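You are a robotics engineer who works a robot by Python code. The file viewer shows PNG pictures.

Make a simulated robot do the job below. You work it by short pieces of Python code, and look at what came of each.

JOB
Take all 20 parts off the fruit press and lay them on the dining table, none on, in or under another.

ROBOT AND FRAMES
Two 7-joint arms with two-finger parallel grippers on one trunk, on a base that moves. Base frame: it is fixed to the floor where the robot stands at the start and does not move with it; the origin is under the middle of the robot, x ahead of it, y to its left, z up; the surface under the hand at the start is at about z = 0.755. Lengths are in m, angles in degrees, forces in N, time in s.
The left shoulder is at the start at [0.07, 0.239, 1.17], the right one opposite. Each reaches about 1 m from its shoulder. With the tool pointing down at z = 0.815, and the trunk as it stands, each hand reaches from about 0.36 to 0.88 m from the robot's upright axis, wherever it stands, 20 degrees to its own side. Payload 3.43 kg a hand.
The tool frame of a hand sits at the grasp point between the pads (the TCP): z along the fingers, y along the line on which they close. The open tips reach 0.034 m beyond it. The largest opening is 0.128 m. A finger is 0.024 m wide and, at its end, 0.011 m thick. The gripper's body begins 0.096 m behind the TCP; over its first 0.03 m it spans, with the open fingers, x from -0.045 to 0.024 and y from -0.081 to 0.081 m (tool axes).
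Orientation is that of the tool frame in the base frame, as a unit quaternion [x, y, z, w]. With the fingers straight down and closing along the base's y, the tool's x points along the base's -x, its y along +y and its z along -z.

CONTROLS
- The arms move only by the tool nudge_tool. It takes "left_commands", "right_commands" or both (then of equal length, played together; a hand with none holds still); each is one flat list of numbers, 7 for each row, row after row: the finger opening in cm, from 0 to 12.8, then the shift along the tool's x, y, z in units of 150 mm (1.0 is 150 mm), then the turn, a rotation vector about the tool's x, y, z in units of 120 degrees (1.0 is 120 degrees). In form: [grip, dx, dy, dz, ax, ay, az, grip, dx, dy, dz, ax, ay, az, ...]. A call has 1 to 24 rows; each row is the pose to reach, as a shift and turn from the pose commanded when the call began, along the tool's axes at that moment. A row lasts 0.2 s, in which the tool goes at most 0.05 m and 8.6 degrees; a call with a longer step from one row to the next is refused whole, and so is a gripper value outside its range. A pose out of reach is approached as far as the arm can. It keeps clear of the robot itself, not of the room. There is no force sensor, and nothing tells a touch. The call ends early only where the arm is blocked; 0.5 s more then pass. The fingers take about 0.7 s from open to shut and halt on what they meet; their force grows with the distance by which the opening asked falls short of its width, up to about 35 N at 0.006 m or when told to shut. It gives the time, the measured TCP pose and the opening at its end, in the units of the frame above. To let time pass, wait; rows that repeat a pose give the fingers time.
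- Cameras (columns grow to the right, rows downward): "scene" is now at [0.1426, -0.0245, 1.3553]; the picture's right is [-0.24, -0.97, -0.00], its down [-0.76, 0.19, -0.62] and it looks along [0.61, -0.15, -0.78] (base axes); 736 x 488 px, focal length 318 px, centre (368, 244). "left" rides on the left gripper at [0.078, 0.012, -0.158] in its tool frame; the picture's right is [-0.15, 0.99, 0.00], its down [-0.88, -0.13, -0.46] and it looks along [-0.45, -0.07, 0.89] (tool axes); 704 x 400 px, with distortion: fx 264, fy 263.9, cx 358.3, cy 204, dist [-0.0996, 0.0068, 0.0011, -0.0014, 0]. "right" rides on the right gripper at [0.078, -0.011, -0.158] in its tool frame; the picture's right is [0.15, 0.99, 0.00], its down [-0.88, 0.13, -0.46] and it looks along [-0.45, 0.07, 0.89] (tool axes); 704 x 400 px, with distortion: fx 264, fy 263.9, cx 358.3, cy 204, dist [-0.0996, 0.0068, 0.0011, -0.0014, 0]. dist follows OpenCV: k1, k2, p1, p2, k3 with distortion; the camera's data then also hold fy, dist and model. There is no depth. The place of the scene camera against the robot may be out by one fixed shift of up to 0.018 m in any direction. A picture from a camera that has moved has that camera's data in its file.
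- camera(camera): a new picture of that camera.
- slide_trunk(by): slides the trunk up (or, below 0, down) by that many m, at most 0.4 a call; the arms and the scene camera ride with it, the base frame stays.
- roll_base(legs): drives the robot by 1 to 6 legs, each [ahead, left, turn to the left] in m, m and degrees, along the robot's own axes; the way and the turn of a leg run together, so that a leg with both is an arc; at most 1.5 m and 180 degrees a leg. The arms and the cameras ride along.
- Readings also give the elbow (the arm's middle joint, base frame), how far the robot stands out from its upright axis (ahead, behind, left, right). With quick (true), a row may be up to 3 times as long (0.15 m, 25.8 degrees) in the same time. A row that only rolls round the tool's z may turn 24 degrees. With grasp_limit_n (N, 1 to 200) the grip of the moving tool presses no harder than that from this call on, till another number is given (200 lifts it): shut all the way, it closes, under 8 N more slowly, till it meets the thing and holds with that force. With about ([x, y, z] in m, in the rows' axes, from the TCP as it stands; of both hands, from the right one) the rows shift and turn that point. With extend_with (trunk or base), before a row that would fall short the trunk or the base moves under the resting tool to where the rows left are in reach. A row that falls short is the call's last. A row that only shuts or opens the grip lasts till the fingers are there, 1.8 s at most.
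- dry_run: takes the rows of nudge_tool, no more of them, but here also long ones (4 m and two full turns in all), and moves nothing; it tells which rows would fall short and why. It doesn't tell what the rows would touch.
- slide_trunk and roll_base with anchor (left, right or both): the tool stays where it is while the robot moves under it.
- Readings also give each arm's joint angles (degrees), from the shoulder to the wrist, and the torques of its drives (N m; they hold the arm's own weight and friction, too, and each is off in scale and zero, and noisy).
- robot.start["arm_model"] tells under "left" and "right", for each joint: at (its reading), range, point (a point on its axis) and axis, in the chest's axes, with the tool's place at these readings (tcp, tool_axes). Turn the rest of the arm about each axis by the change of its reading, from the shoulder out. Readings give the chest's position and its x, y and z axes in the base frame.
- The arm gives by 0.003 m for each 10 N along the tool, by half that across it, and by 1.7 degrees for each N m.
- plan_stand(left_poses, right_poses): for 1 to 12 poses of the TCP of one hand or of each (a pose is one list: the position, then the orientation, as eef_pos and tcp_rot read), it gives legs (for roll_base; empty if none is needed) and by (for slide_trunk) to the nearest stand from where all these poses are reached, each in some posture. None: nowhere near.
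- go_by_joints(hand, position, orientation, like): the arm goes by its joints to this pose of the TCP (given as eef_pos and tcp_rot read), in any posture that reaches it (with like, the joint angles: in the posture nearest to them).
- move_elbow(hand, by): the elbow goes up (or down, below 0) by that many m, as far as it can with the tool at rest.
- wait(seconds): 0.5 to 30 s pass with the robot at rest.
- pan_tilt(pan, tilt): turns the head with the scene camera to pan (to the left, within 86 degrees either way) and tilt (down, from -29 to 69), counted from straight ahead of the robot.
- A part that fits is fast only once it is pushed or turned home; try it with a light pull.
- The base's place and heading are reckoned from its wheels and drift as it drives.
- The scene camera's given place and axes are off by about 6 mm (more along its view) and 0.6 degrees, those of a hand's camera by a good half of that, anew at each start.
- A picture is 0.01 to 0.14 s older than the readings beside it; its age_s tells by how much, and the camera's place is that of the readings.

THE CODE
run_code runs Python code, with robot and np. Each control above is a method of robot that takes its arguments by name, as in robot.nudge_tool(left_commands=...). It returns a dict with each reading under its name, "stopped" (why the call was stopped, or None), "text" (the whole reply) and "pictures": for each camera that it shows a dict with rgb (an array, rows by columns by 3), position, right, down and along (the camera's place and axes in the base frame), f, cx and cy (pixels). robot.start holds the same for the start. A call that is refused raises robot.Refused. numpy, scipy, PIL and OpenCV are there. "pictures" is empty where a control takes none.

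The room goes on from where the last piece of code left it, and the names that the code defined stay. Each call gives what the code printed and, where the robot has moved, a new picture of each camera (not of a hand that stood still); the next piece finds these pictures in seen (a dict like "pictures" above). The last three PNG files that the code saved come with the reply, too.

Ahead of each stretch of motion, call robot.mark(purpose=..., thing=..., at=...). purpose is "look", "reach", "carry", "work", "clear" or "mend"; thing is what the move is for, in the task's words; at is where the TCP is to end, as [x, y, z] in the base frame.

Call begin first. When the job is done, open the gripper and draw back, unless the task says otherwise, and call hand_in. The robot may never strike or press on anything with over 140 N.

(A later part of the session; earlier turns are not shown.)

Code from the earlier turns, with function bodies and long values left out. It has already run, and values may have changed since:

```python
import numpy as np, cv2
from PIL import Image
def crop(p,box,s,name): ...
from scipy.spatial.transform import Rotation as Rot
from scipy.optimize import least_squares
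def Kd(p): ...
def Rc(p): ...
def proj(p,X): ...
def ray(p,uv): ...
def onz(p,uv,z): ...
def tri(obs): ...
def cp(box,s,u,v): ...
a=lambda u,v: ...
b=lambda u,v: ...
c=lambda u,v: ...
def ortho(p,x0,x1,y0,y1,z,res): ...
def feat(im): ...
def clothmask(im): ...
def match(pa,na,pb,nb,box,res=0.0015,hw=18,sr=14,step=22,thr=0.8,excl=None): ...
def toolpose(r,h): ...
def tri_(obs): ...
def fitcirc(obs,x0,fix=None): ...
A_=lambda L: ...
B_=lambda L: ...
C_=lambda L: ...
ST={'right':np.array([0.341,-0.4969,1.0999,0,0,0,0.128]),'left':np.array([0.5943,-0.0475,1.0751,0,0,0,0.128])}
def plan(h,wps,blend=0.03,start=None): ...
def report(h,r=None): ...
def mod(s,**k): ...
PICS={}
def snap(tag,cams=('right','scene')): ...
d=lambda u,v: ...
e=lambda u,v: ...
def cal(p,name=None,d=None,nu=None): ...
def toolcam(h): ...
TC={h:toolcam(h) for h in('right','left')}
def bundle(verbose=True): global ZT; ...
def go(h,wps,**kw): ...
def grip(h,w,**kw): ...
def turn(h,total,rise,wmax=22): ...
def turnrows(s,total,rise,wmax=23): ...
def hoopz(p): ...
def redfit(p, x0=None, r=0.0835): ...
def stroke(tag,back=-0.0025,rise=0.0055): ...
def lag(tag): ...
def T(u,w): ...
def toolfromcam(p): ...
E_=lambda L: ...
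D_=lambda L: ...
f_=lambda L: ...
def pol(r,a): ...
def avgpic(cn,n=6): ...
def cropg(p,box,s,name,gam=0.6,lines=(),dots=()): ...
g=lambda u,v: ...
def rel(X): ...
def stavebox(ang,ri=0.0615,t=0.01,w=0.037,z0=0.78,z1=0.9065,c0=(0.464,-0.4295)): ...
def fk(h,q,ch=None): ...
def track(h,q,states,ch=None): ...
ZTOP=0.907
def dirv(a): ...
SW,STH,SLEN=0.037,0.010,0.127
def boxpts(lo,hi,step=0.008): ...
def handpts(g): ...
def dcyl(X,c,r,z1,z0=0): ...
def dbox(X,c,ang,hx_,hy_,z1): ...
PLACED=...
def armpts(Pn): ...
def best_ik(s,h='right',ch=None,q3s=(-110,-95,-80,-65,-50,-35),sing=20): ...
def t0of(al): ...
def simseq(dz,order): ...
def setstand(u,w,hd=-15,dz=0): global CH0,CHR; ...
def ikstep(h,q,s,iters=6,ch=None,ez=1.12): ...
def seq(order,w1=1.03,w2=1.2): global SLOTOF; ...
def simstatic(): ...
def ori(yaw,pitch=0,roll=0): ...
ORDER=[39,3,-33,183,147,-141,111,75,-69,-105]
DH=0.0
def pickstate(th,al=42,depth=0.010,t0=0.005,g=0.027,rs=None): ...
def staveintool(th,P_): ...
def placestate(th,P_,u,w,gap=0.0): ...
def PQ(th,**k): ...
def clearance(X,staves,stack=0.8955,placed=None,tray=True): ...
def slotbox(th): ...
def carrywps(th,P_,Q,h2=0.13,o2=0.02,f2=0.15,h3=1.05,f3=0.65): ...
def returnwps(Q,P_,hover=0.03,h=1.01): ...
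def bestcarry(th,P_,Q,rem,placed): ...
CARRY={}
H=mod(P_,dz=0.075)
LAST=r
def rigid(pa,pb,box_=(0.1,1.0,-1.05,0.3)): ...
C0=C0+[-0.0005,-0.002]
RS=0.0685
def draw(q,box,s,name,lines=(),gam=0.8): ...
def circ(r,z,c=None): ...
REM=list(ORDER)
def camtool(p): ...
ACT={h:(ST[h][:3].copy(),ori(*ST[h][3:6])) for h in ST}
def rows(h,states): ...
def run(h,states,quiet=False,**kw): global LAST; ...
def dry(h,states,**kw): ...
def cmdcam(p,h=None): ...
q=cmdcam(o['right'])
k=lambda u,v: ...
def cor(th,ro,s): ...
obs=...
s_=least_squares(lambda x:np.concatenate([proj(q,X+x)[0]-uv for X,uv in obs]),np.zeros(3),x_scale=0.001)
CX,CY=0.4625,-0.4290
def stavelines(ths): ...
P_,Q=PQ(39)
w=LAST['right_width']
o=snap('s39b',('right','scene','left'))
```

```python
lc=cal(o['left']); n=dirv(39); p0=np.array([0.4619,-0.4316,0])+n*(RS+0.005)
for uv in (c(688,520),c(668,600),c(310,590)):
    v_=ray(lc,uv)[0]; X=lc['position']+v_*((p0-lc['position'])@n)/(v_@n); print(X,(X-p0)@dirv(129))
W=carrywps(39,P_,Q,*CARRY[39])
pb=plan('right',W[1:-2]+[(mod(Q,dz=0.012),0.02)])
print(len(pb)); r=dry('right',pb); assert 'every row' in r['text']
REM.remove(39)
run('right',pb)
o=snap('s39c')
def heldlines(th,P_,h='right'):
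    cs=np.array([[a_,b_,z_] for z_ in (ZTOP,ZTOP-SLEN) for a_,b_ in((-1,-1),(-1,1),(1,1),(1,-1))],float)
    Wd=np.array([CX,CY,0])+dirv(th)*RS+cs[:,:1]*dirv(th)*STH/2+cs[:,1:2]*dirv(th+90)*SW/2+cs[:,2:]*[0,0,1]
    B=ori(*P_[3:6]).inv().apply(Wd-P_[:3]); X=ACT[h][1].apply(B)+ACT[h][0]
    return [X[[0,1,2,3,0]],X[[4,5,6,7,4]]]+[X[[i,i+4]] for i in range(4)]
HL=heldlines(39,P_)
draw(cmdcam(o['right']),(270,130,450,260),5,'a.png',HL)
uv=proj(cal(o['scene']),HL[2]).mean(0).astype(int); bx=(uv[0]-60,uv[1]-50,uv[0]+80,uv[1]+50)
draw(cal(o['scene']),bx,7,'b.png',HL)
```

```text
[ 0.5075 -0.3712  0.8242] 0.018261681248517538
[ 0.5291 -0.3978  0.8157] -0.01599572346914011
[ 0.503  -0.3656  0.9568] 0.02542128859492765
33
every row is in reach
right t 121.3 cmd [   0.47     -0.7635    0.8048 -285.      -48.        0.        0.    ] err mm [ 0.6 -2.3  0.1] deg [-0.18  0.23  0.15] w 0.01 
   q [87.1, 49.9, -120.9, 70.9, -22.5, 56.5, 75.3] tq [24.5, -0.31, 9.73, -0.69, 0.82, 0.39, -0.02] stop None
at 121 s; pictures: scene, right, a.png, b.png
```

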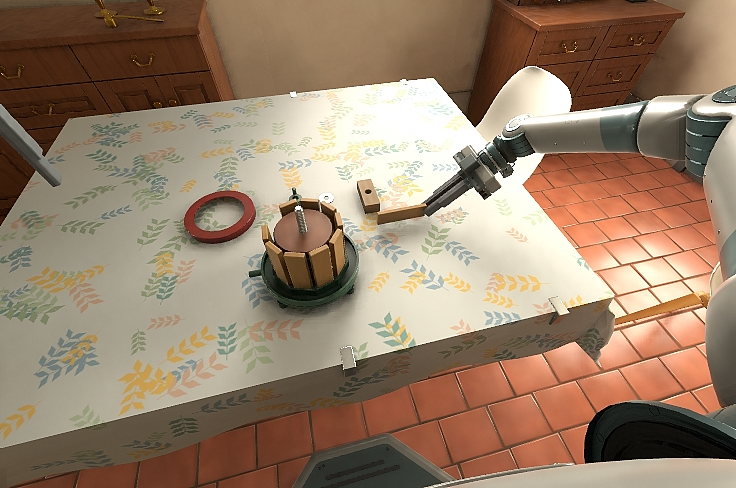

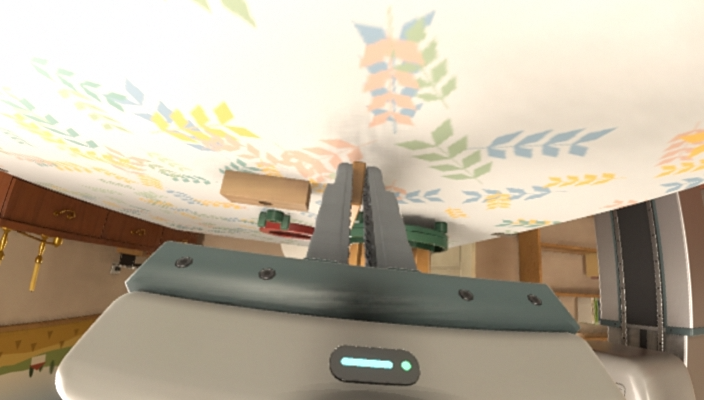

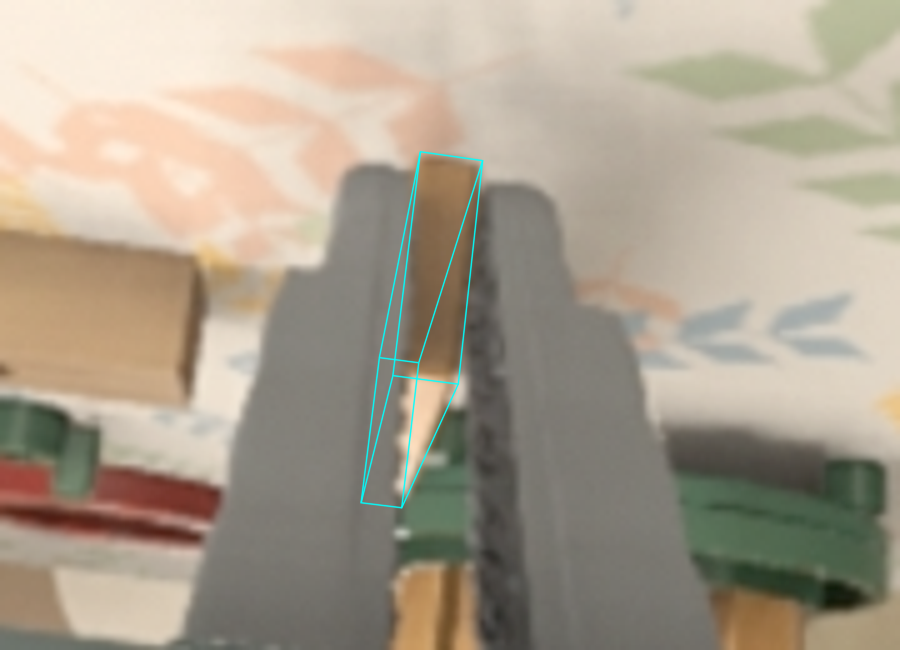

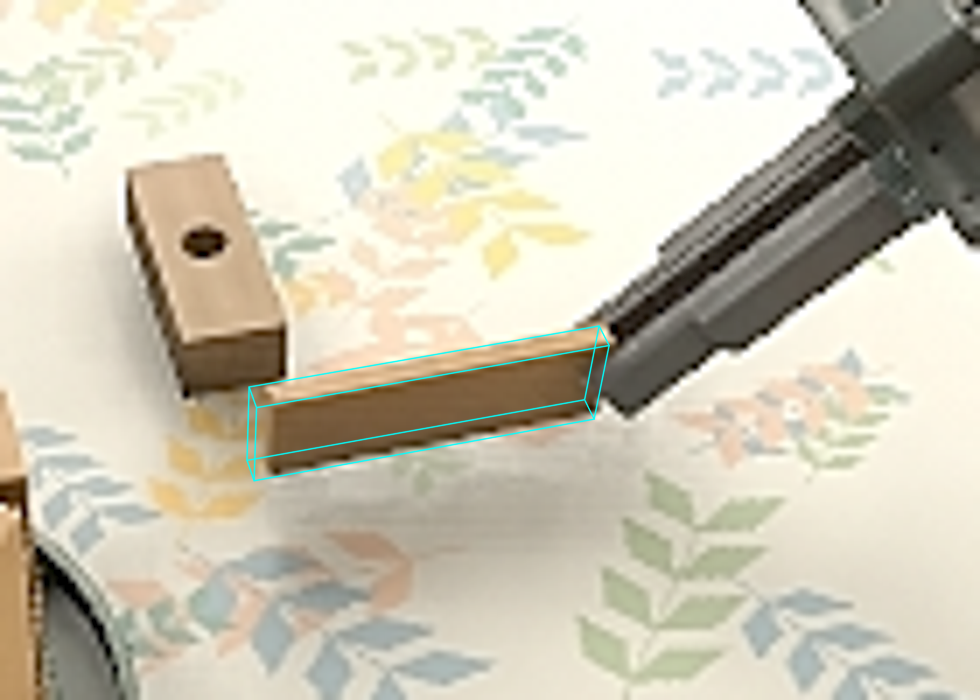

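```python
SLEN=0.124
go('right',[(mod(Q,dz=-0.0005),0.006)])
o=snap('s39d'); HL=heldlines(39,P_)
robot.mark(purpose='clear',thing='stave',at=(Q[:3]+[0,0,0.04]).tolist())
grip('right',0.027,quiet=True)
o2=snap('s39e')
draw(cmdcam(o2['right']),(270,130,450,260),5,'a.png',HL)
PLACED.append(slotbox(39))
def approach(th,hover=0.025):
    P_,Q=PQ(th); W=returnwps(ST['right'],P_,hover); pa=plan('right',W)
    c_=min(clearance(ori(*x[3:6]).apply(handpts(x[6]))+x[:3],REM) for x in pa[3:]); print('clear',c_,len(pa)); assert c_[0]>10
    r=dry('right',np.r_[pa,[P_]]); assert 'every row' in r['text']
    robot.mark(purpose='reach',thing='stave',at=P_[:3].tolist())
    run('right',pa)
    o=snap('s%dh'%th)
    draw(cmdcam(o['right']),(260,90,460,270),5,'c.png',stavelines(REM))
    draw(cal(o['scene']),(240,150,560,350),3,'b.png')
approach(3)
```

```text
right t 122.4 cmd [   0.47     -0.7635    0.7923 -285.      -48.        0.        0.    ] err mm [-1.  -2.7  0.4] deg [-0.18  0.23  0.15] w 0.01 
   q [85.6, 49.3, -120.4, 69.8, -22.2, 56.3, 74.3] tq [24.12, 0.39, 9.56, -1.19, 0.9, 0.4, -0.13] stop None
clear (16, 'st3') 15
every row is in reach
right t 127.1 cmd [   0.5319   -0.4442    0.9553 -267.      -42.        0.        0.027 ] err mm [ 0.1 -1.4  1.5] deg [ 0.12  0.26 -0.04] w 0.0266 
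   q [103.9, 22.8, -120.3, 84.5, -28.2, 48.8, 101.5] tq [29.24, -0.82, 10.03, -1.59, 0.59, 0.15, -0.16] stop None
at 127 s; pictures: scene, right, a.png, c.png, b.png
```

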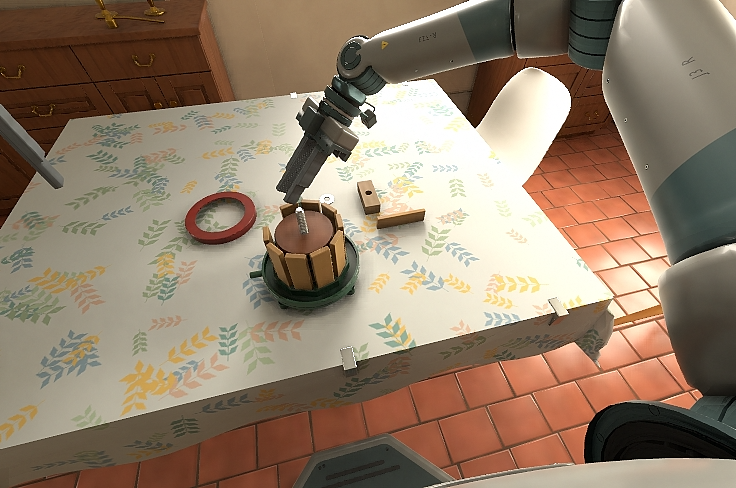

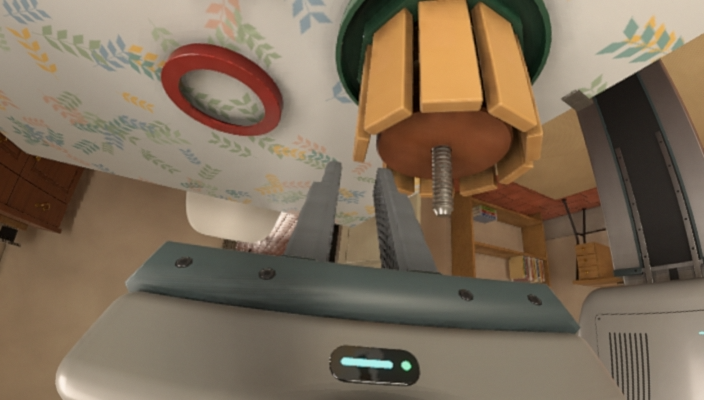

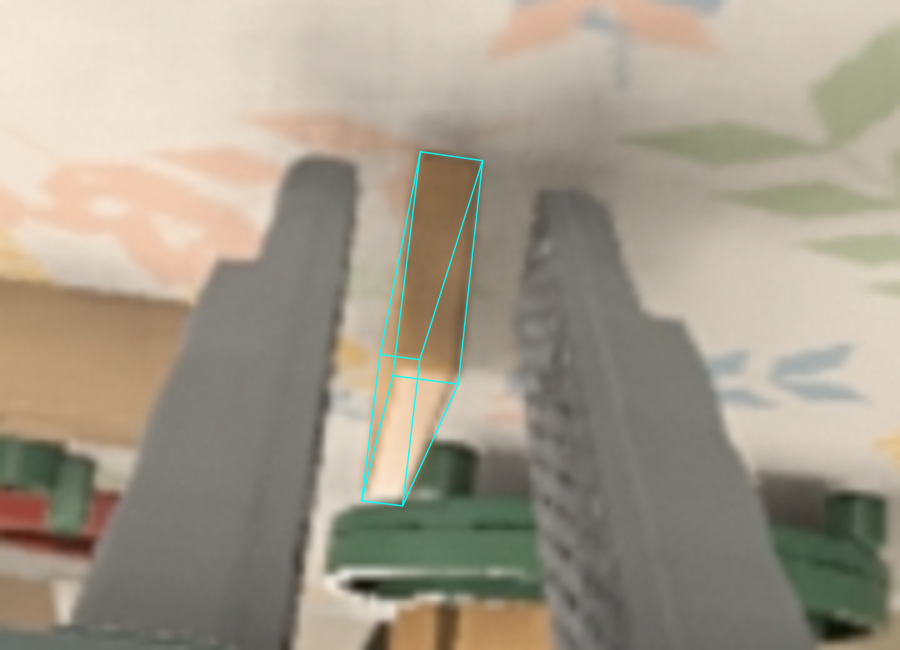

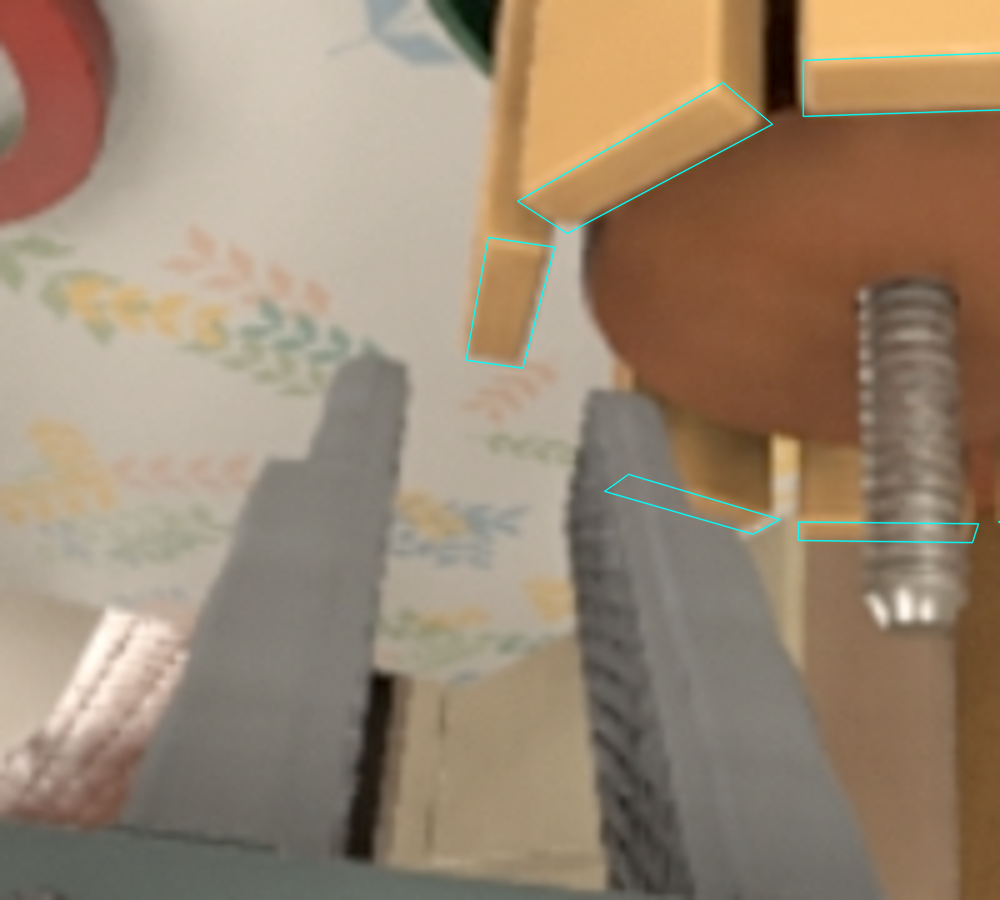

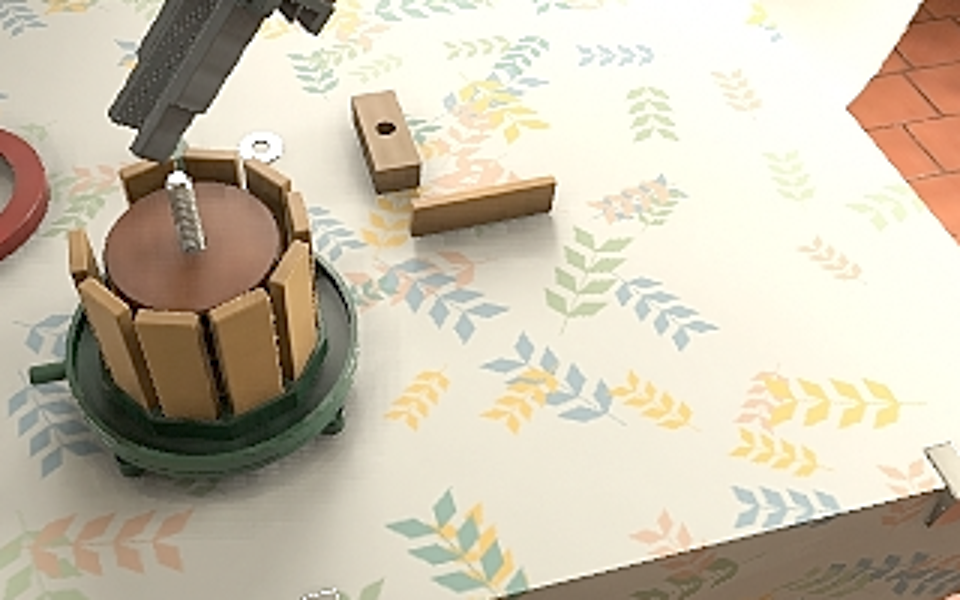

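```python
def cycle(th,**k):
    P_,Q=PQ(th,**k); Q=mod(Q,dz=-0.0003)
    rem=[t for t in REM if t!=th]
    CARRY[th],cb=bestcarry(th,P_,Q,rem,PLACED)
    W=carrywps(th,P_,Q,*CARRY[th]); pb=plan('right',W,start=mod(P_,g=0))
    print('carry',CARRY[th],cb,len(pb)); assert cb[0]>=14
    r=dry('right',np.r_[[P_],pb]); assert 'every row' in r['text']
    pd=plan('right',[(P_,0.011)])
    run('right',np.r_[pd,[mod(P_,g=0)]],grasp_limit_n=30)
    w=LAST['right_width']; assert 0.008<w<0.012,w
    robot.mark(purpose='carry',thing='stave',at=Q[:3].tolist())
    REM.remove(th)
    n1=max(len(pb)-24,8)
    run('right',pb[:n1],quiet=True); w=LAST['right_width']; assert 0.008<w<0.012,w
    snap('s%dlift'%th)
    run('right',pb[n1:]); w=LAST['right_width']; assert 0.008<w<0.012,w
    robot.mark(purpose='clear',thing='stave',at=(Q[:3]+[0,0,0.04]).tolist())
    grip('right',0.027,quiet=True)
    o=snap('s%de'%th); draw(cmdcam(o['right']),(270,110,450,240),4,'a.png',heldlines(th,P_))
    PLACED.append(slotbox(th))
cycle(3); approach(-33)
```

```text
carry (0.09, 0.05, 0.2, 0.98) (27, 'st-33') 30
every row is in reach
right t 129.1 cmd [   0.5319   -0.4442    0.9303 -267.      -42.        0.        0.    ] err mm [ 0.1 -2.   0.3] deg [-0.13 -0.07  0.1 ] w 0.0099 
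   q [101.8, 22.3, -120.9, 84.3, -29.2, 47.0, 100.5] tq [28.86, -1.06, 9.82, -1.32, 0.55, -0.04, -0.08] stop None
right t 136.3 cmd [   0.4102   -0.7471    0.7925 -285.      -48.     -180.        0.    ] err mm [ 0.6 -2.7  0.4] deg [ 0.02  0.31 -0.07] w 0.0099 
   q [64.0, 60.1, -85.0, 84.2, -49.9, 59.0, -87.7] tq [20.01, 6.43, 10.66, 2.69, 0.81, 0.05, -0.01] stop None
clear (16, 'st-33') 14
every row is in reach
right t 140.9 cmd [   0.5097   -0.4821    0.9553 -303.      -42.     -180.        0.027 ] err mm [-0.2 -2.6 -1.4] deg [0.16 0.01 0.29] w 0.0267 
   q [90.2, 39.4, -96.4, 109.7, -89.9, 41.9, -3.2] tq [24.31, -0.41, 11.29, 0.91, 0.15, -0.53, -0.09] stop None
at 141 s; pictures: scene, right, a.png, c.png, b.png
```

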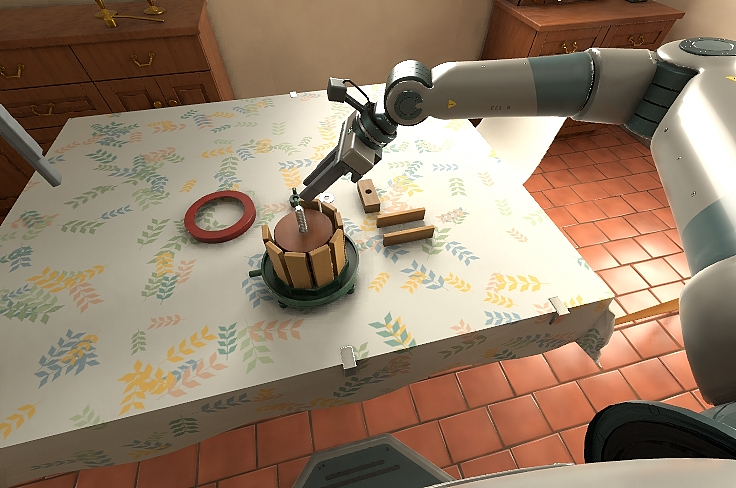

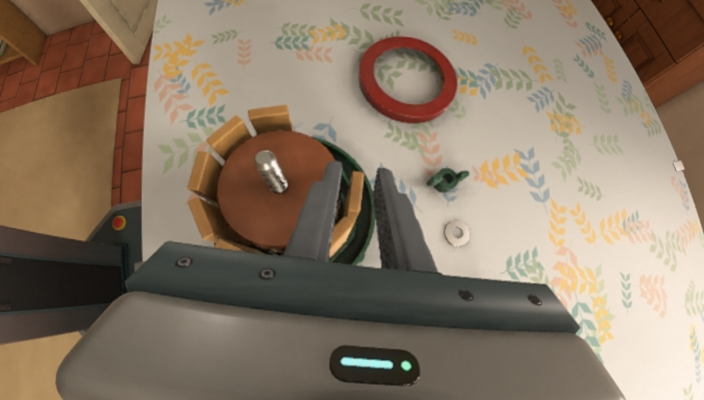

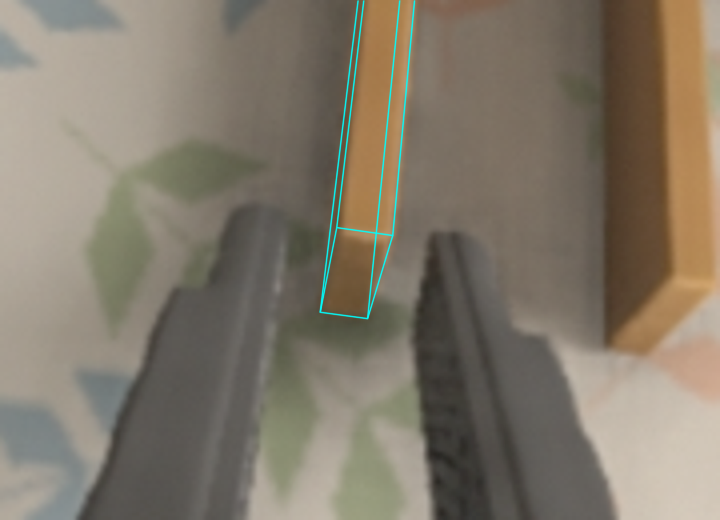

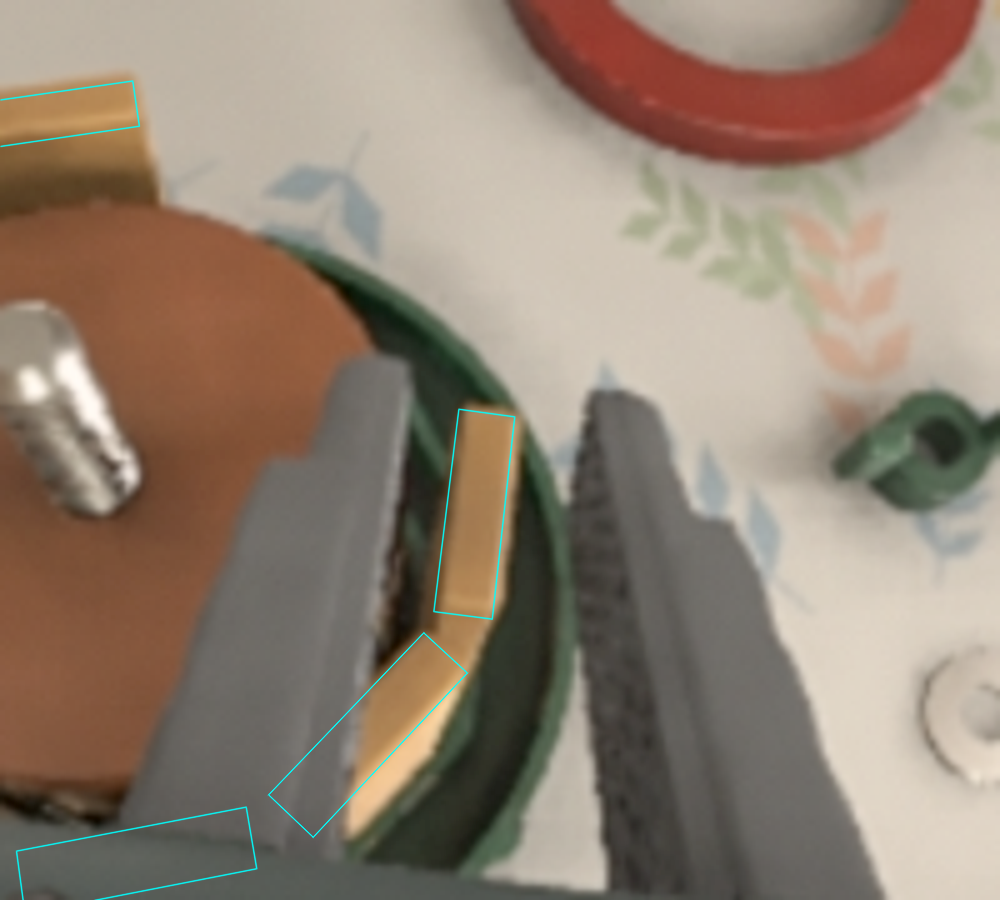

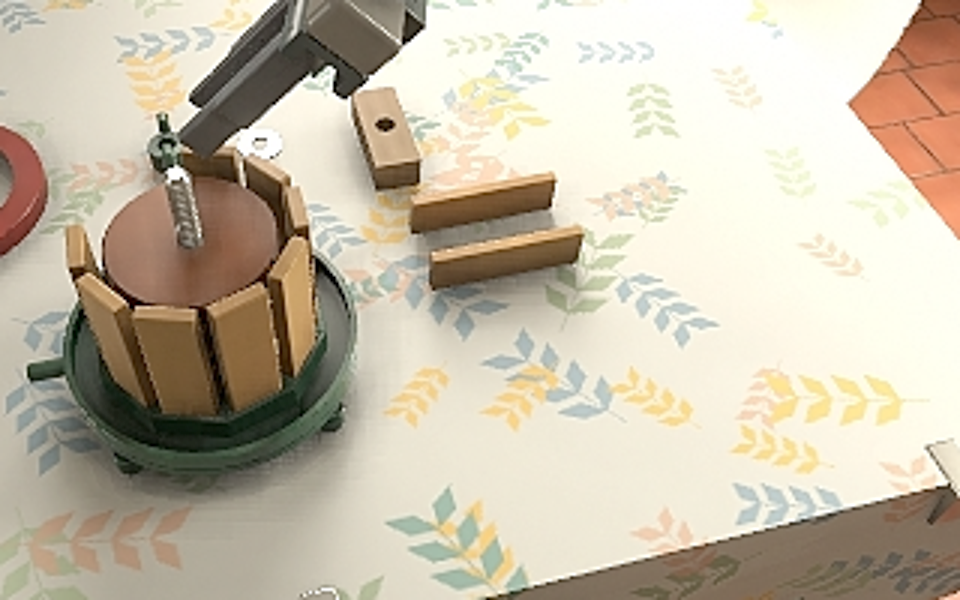

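```python
cycle(-33,rs=0.069); approach(183)
```

```text
carry (0.17, 0.05, 0.08, 1.03) (23, 'spindle') 32
every row is in reach
right t 142.9 cmd [   0.5101   -0.4824    0.9303 -303.      -42.     -180.        0.    ] err mm [-0.7 -0.2 -0.4] deg [0.17 0.14 0.44] w 0.0096 
   q [88.4, 39.0, -98.1, 108.8, -91.7, 39.7, -3.5] tq [25.17, -0.48, 11.34, 0.73, 0.13, -0.53, -0.07] stop None
right t 150.2 cmd [   0.3504   -0.7306    0.7925 -285.      -48.        0.        0.    ] err mm [-0.2 -2.6  1.6] deg [ 0.19 -0.32  0.28] w 0.0096 
   q [81.5, 65.9, -113.6, 96.2, -38.2, 46.4, 84.2] tq [16.62, 1.91, 9.02, 0.87, 0.41, 0.05, -0.11] stop None
clear (16, 'st183') 14
every row is in reach
right t 155.2 cmd [   0.3951   -0.4514    0.9553 -267.      -42.        0.        0.027 ] err mm [-0.1 -3.4  1. ] deg [-0.13 -0.07  0.1 ] w 0.0269 
   q [103.6, 37.6, -114.7, 113.9, -50.5, 40.4, 123.4] tq [23.46, -1.96, 10.55, 0.27, 0.51, -0.24, -0.07] stop None
at 155 s; pictures: scene, right, a.png, c.png, b.png
```

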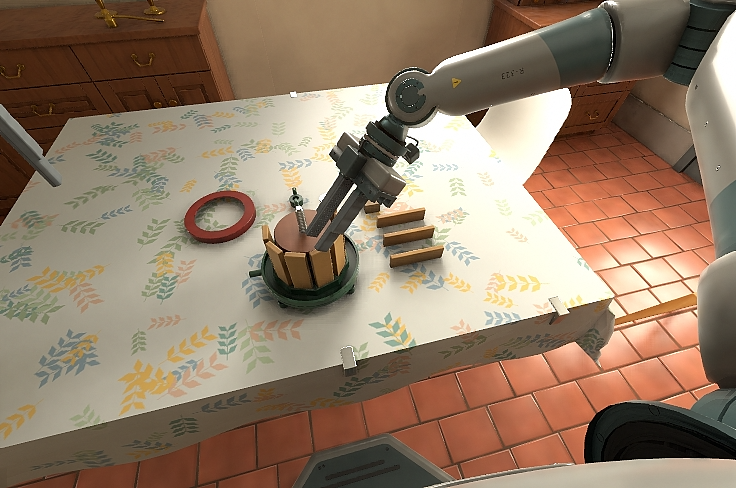

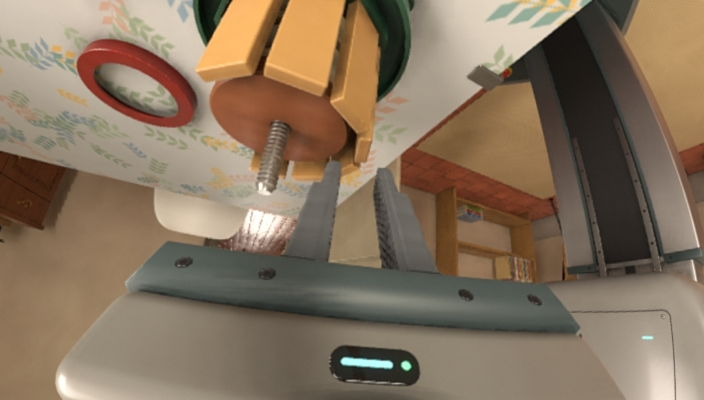

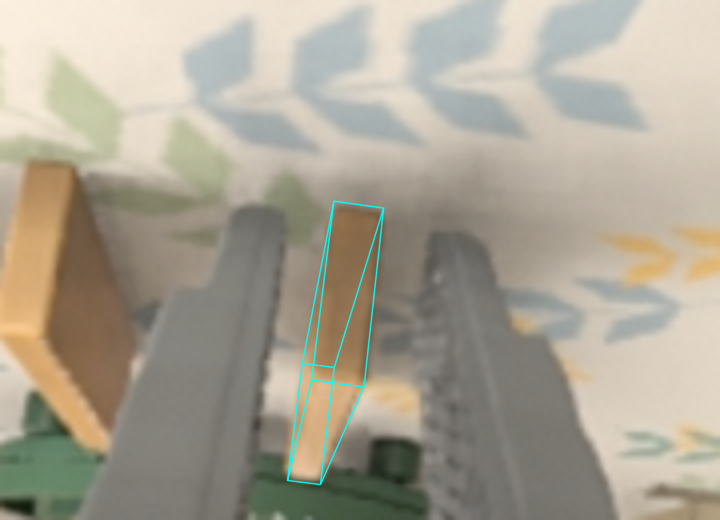

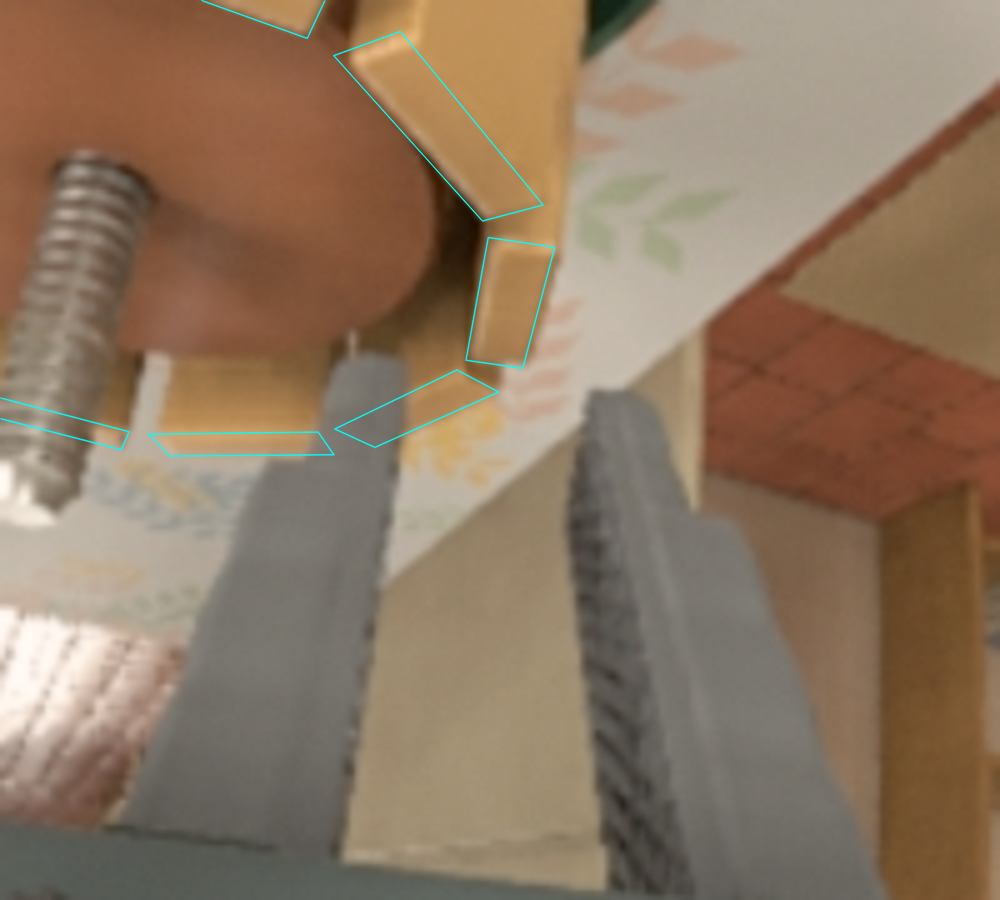

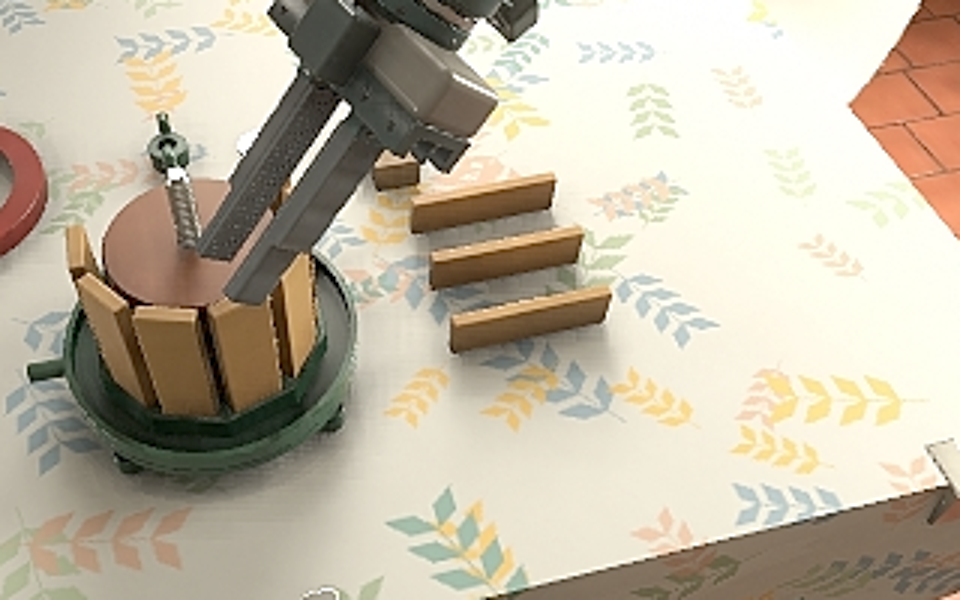

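```python
RS=0.069
cycle(183,rs=0.0694); approach(147)
```

```text
carry (0.17, 0.05, 0.08, 1.03) (24, 'st-141') 32
every row is in reach
right t 157.2 cmd [   0.3942   -0.4514    0.9303 -267.      -42.        0.        0.    ] err mm [ 0.5 -1.6  0.3] deg [-0.31  0.11  0.08] w 0.0097 
   q [101.4, 37.1, -115.8, 113.4, -52.0, 38.7, 122.6] tq [23.81, -2.06, 10.69, 0.15, 0.55, -0.16, 0.04] stop None
right t 165.3 cmd [   0.2907   -0.7141    0.7925 -285.      -48.     -180.        0.    ] err mm [-0.3 -1.8  1.9] deg [-0.08  0.18  0.04] w 0.0097 
   q [60.6, 73.9, -89.2, 106.9, -52.9, 47.8, -85.0] tq [14.1, 8.17, 9.4, 2.38, 0.61, 0.1, -0.03] stop None
clear (16, 'st147') 14
every row is in reach
right t 169.2 cmd [   0.3944   -0.4072    0.9553 -303.      -42.     -180.        0.027 ] err mm [ 0.3  0.  -0.6] deg [0.09 0.02 0.11] w 0.0272 
   q [84.2, 37.8, -90.0, 132.2, -114.5, 52.1, 28.5] tq [20.98, -0.2, 10.38, 0.88, -0.3, -0.46, -0.11] stop None
at 169 s; pictures: scene, right, a.png, c.png, b.png
```

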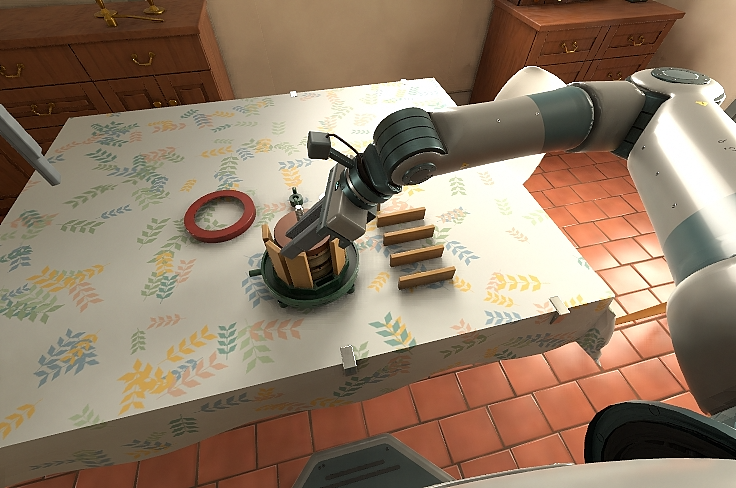

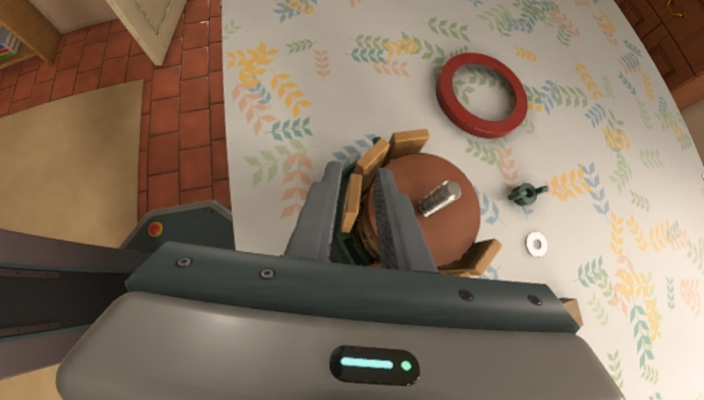

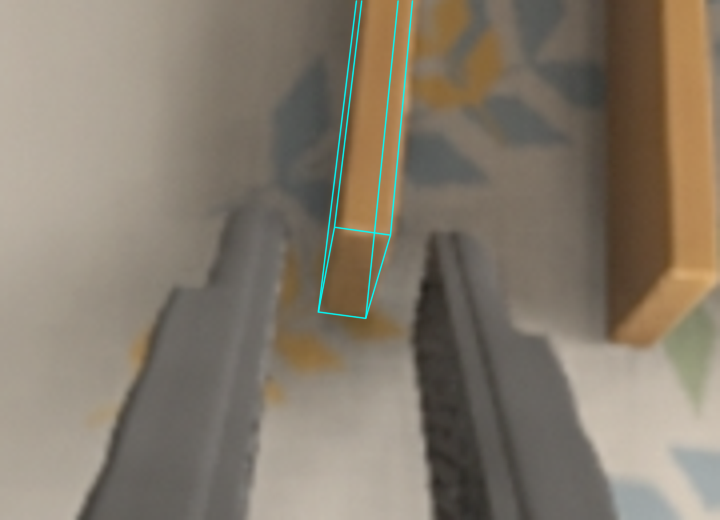

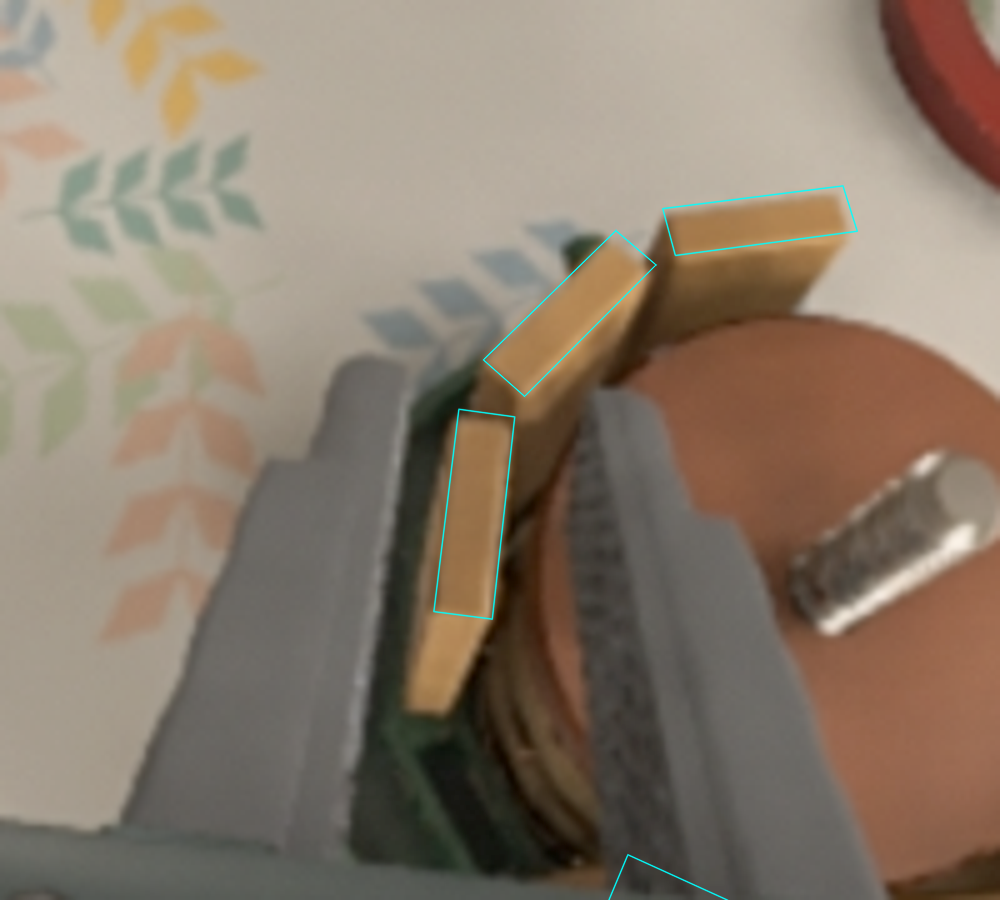

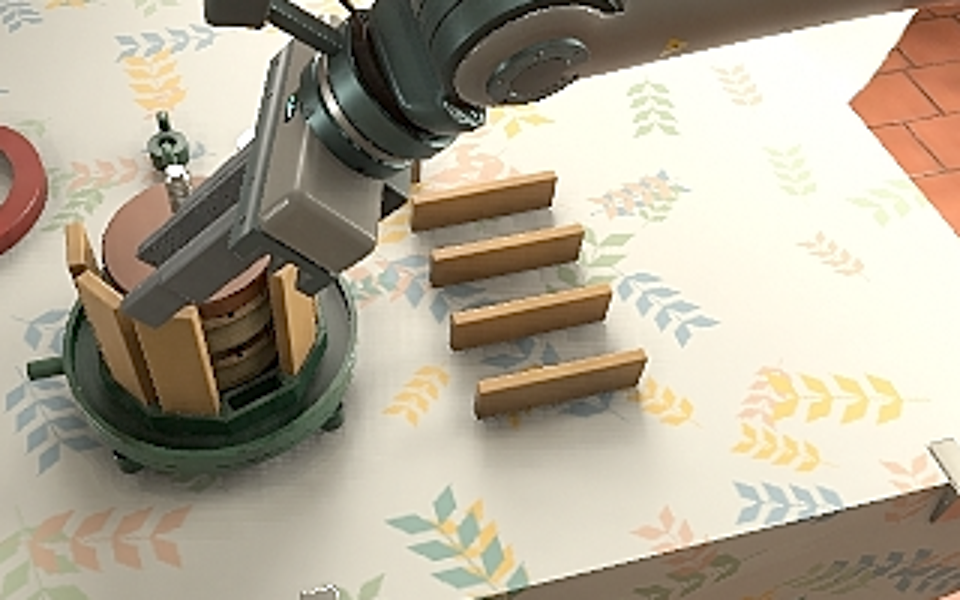

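```python
cycle(147); approach(-141)
```

```text
carry (0.09, 0.05, 0.2, 0.98) (30, 'st111') 30
every row is in reach
right t 171.6 cmd [   0.3944   -0.4072    0.9303 -303.      -42.     -180.        0.    ] err mm [ 0.2  1.  -0.6] deg [-0.21  0.2  -0.12] w 0.0099 
   q [81.2, 37.7, -90.8, 131.6, -117.8, 51.7, 28.3] tq [22.11, 0.73, 10.09, 2.38, -0.12, -0.34, 0.0] stop None
right t 179.2 cmd [   0.2309   -0.6976    0.7925 -285.      -48.        0.        0.    ] err mm [ 1.3 -1.2 -0.2] deg [-0.02  0.03  0.15] w 0.0099 
   q [51.9, 80.0, -84.7, 115.6, -56.2, 43.8, 95.3] tq [11.3, 11.03, 9.12, 2.74, 0.62, 0.07, -0.03] stop None
clear (16, 'st-141') 14
every row is in reach
right t 183.8 cmd [   0.4207   -0.4871    0.9553 -231.      -42.        0.        0.027 ] err mm [-0.5 -0.7  0.6] deg [-0.1  -0.07  0.29] w 0.0269 
   q [80.1, 29.2, -79.8, 89.2, -57.2, 90.8, 96.5] tq [26.63, 0.74, 10.19, 2.4, 0.7, 0.11, -0.15] stop None
at 184 s; pictures: scene, right, a.png, c.png, b.png
```

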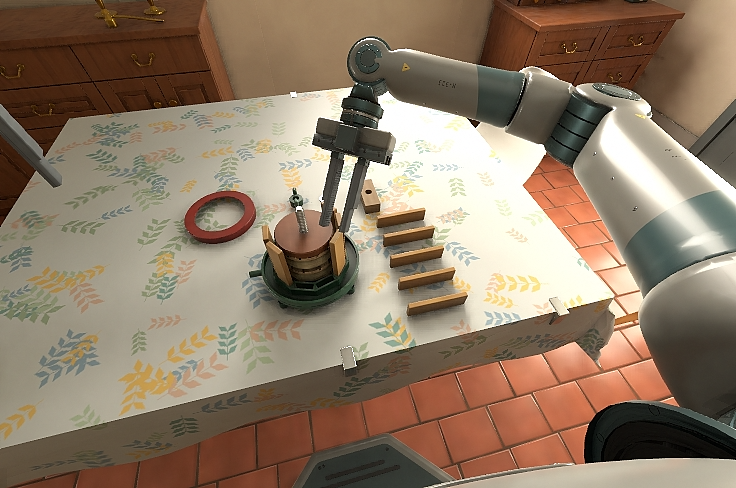

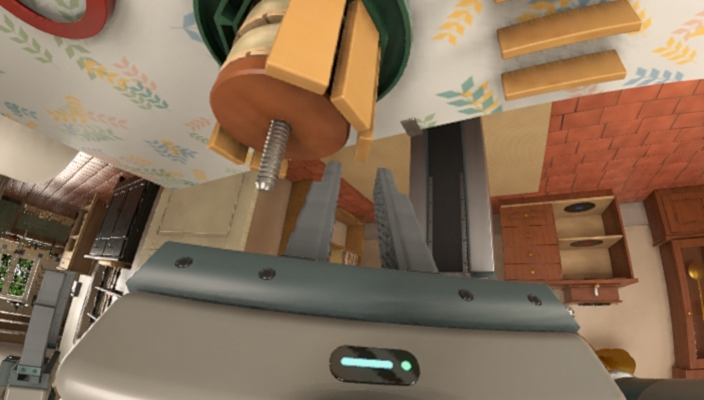

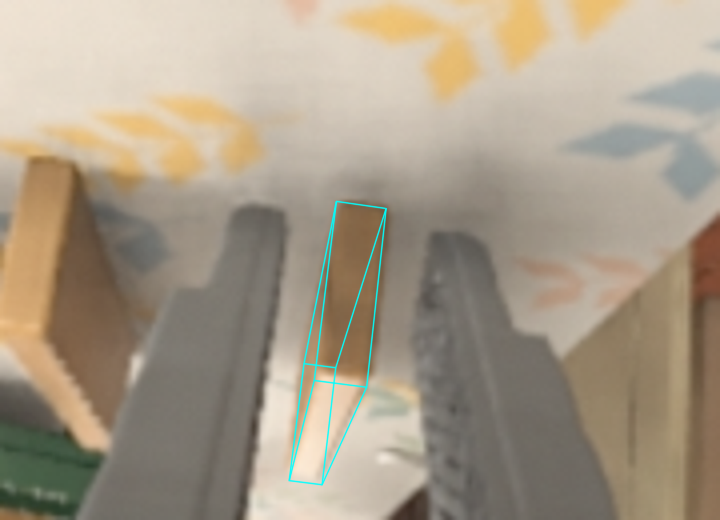

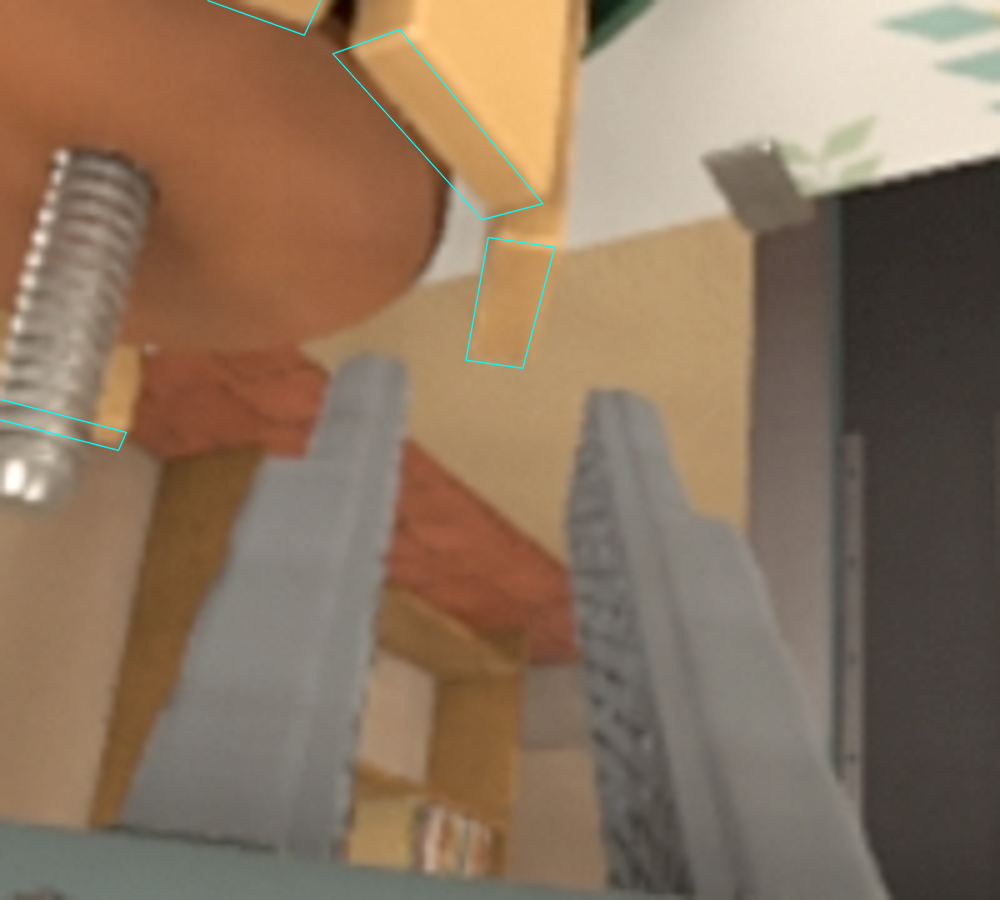

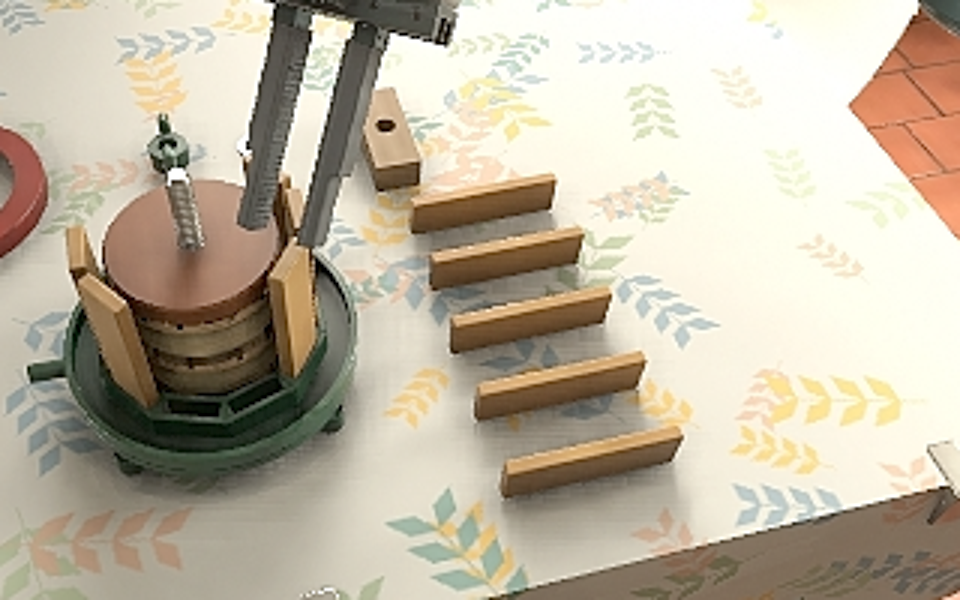

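```python
cycle(-141,rs=0.0701); approach(111)
```

```text
carry (0.13, 0.05, 0.08, 1.07) (19, 'st-105') 29
every row is in reach
right t 185.7 cmd [   0.4199   -0.4878    0.9303 -231.      -42.        0.        0.    ] err mm [-1.3 -1.2  0.2] deg [-0.13  0.11  0.3 ] w 0.0098 
   q [78.1, 29.3, -80.7, 88.8, -58.7, 89.7, 95.0] tq [27.05, 1.09, 10.59, 1.78, 0.88, 0.16, 0.0] stop None
right t 192.6 cmd [   0.4248   -0.9274    0.7925 -285.      -48.     -180.        0.    ] err mm [ 0.2 -4.3 -0.1] deg [ 0.19  0.25 -0.  ] w 0.0098 
   q [55.9, 45.9, -44.2, 35.8, -73.5, 97.9, -107.7] tq [22.7, 9.88, 5.82, 3.64, 0.47, 0.19, -0.03] stop None
clear (16, 'st111') 19
every row is in reach
right t 197.7 cmd [   0.4202   -0.3713    0.9553 -339.      -42.     -180.        0.027 ] err mm [-1.7 -4.4 -0.6] deg [-0.33 -0.02  0.11] w 0.0269 
   q [64.3, 18.1, -71.3, 135.3, -141.8, 98.0, 62.4] tq [20.8, -0.89, 8.72, 2.6, -0.56, -0.18, -0.07] stop None
at 198 s; pictures: scene, right, a.png, c.png, b.png
```

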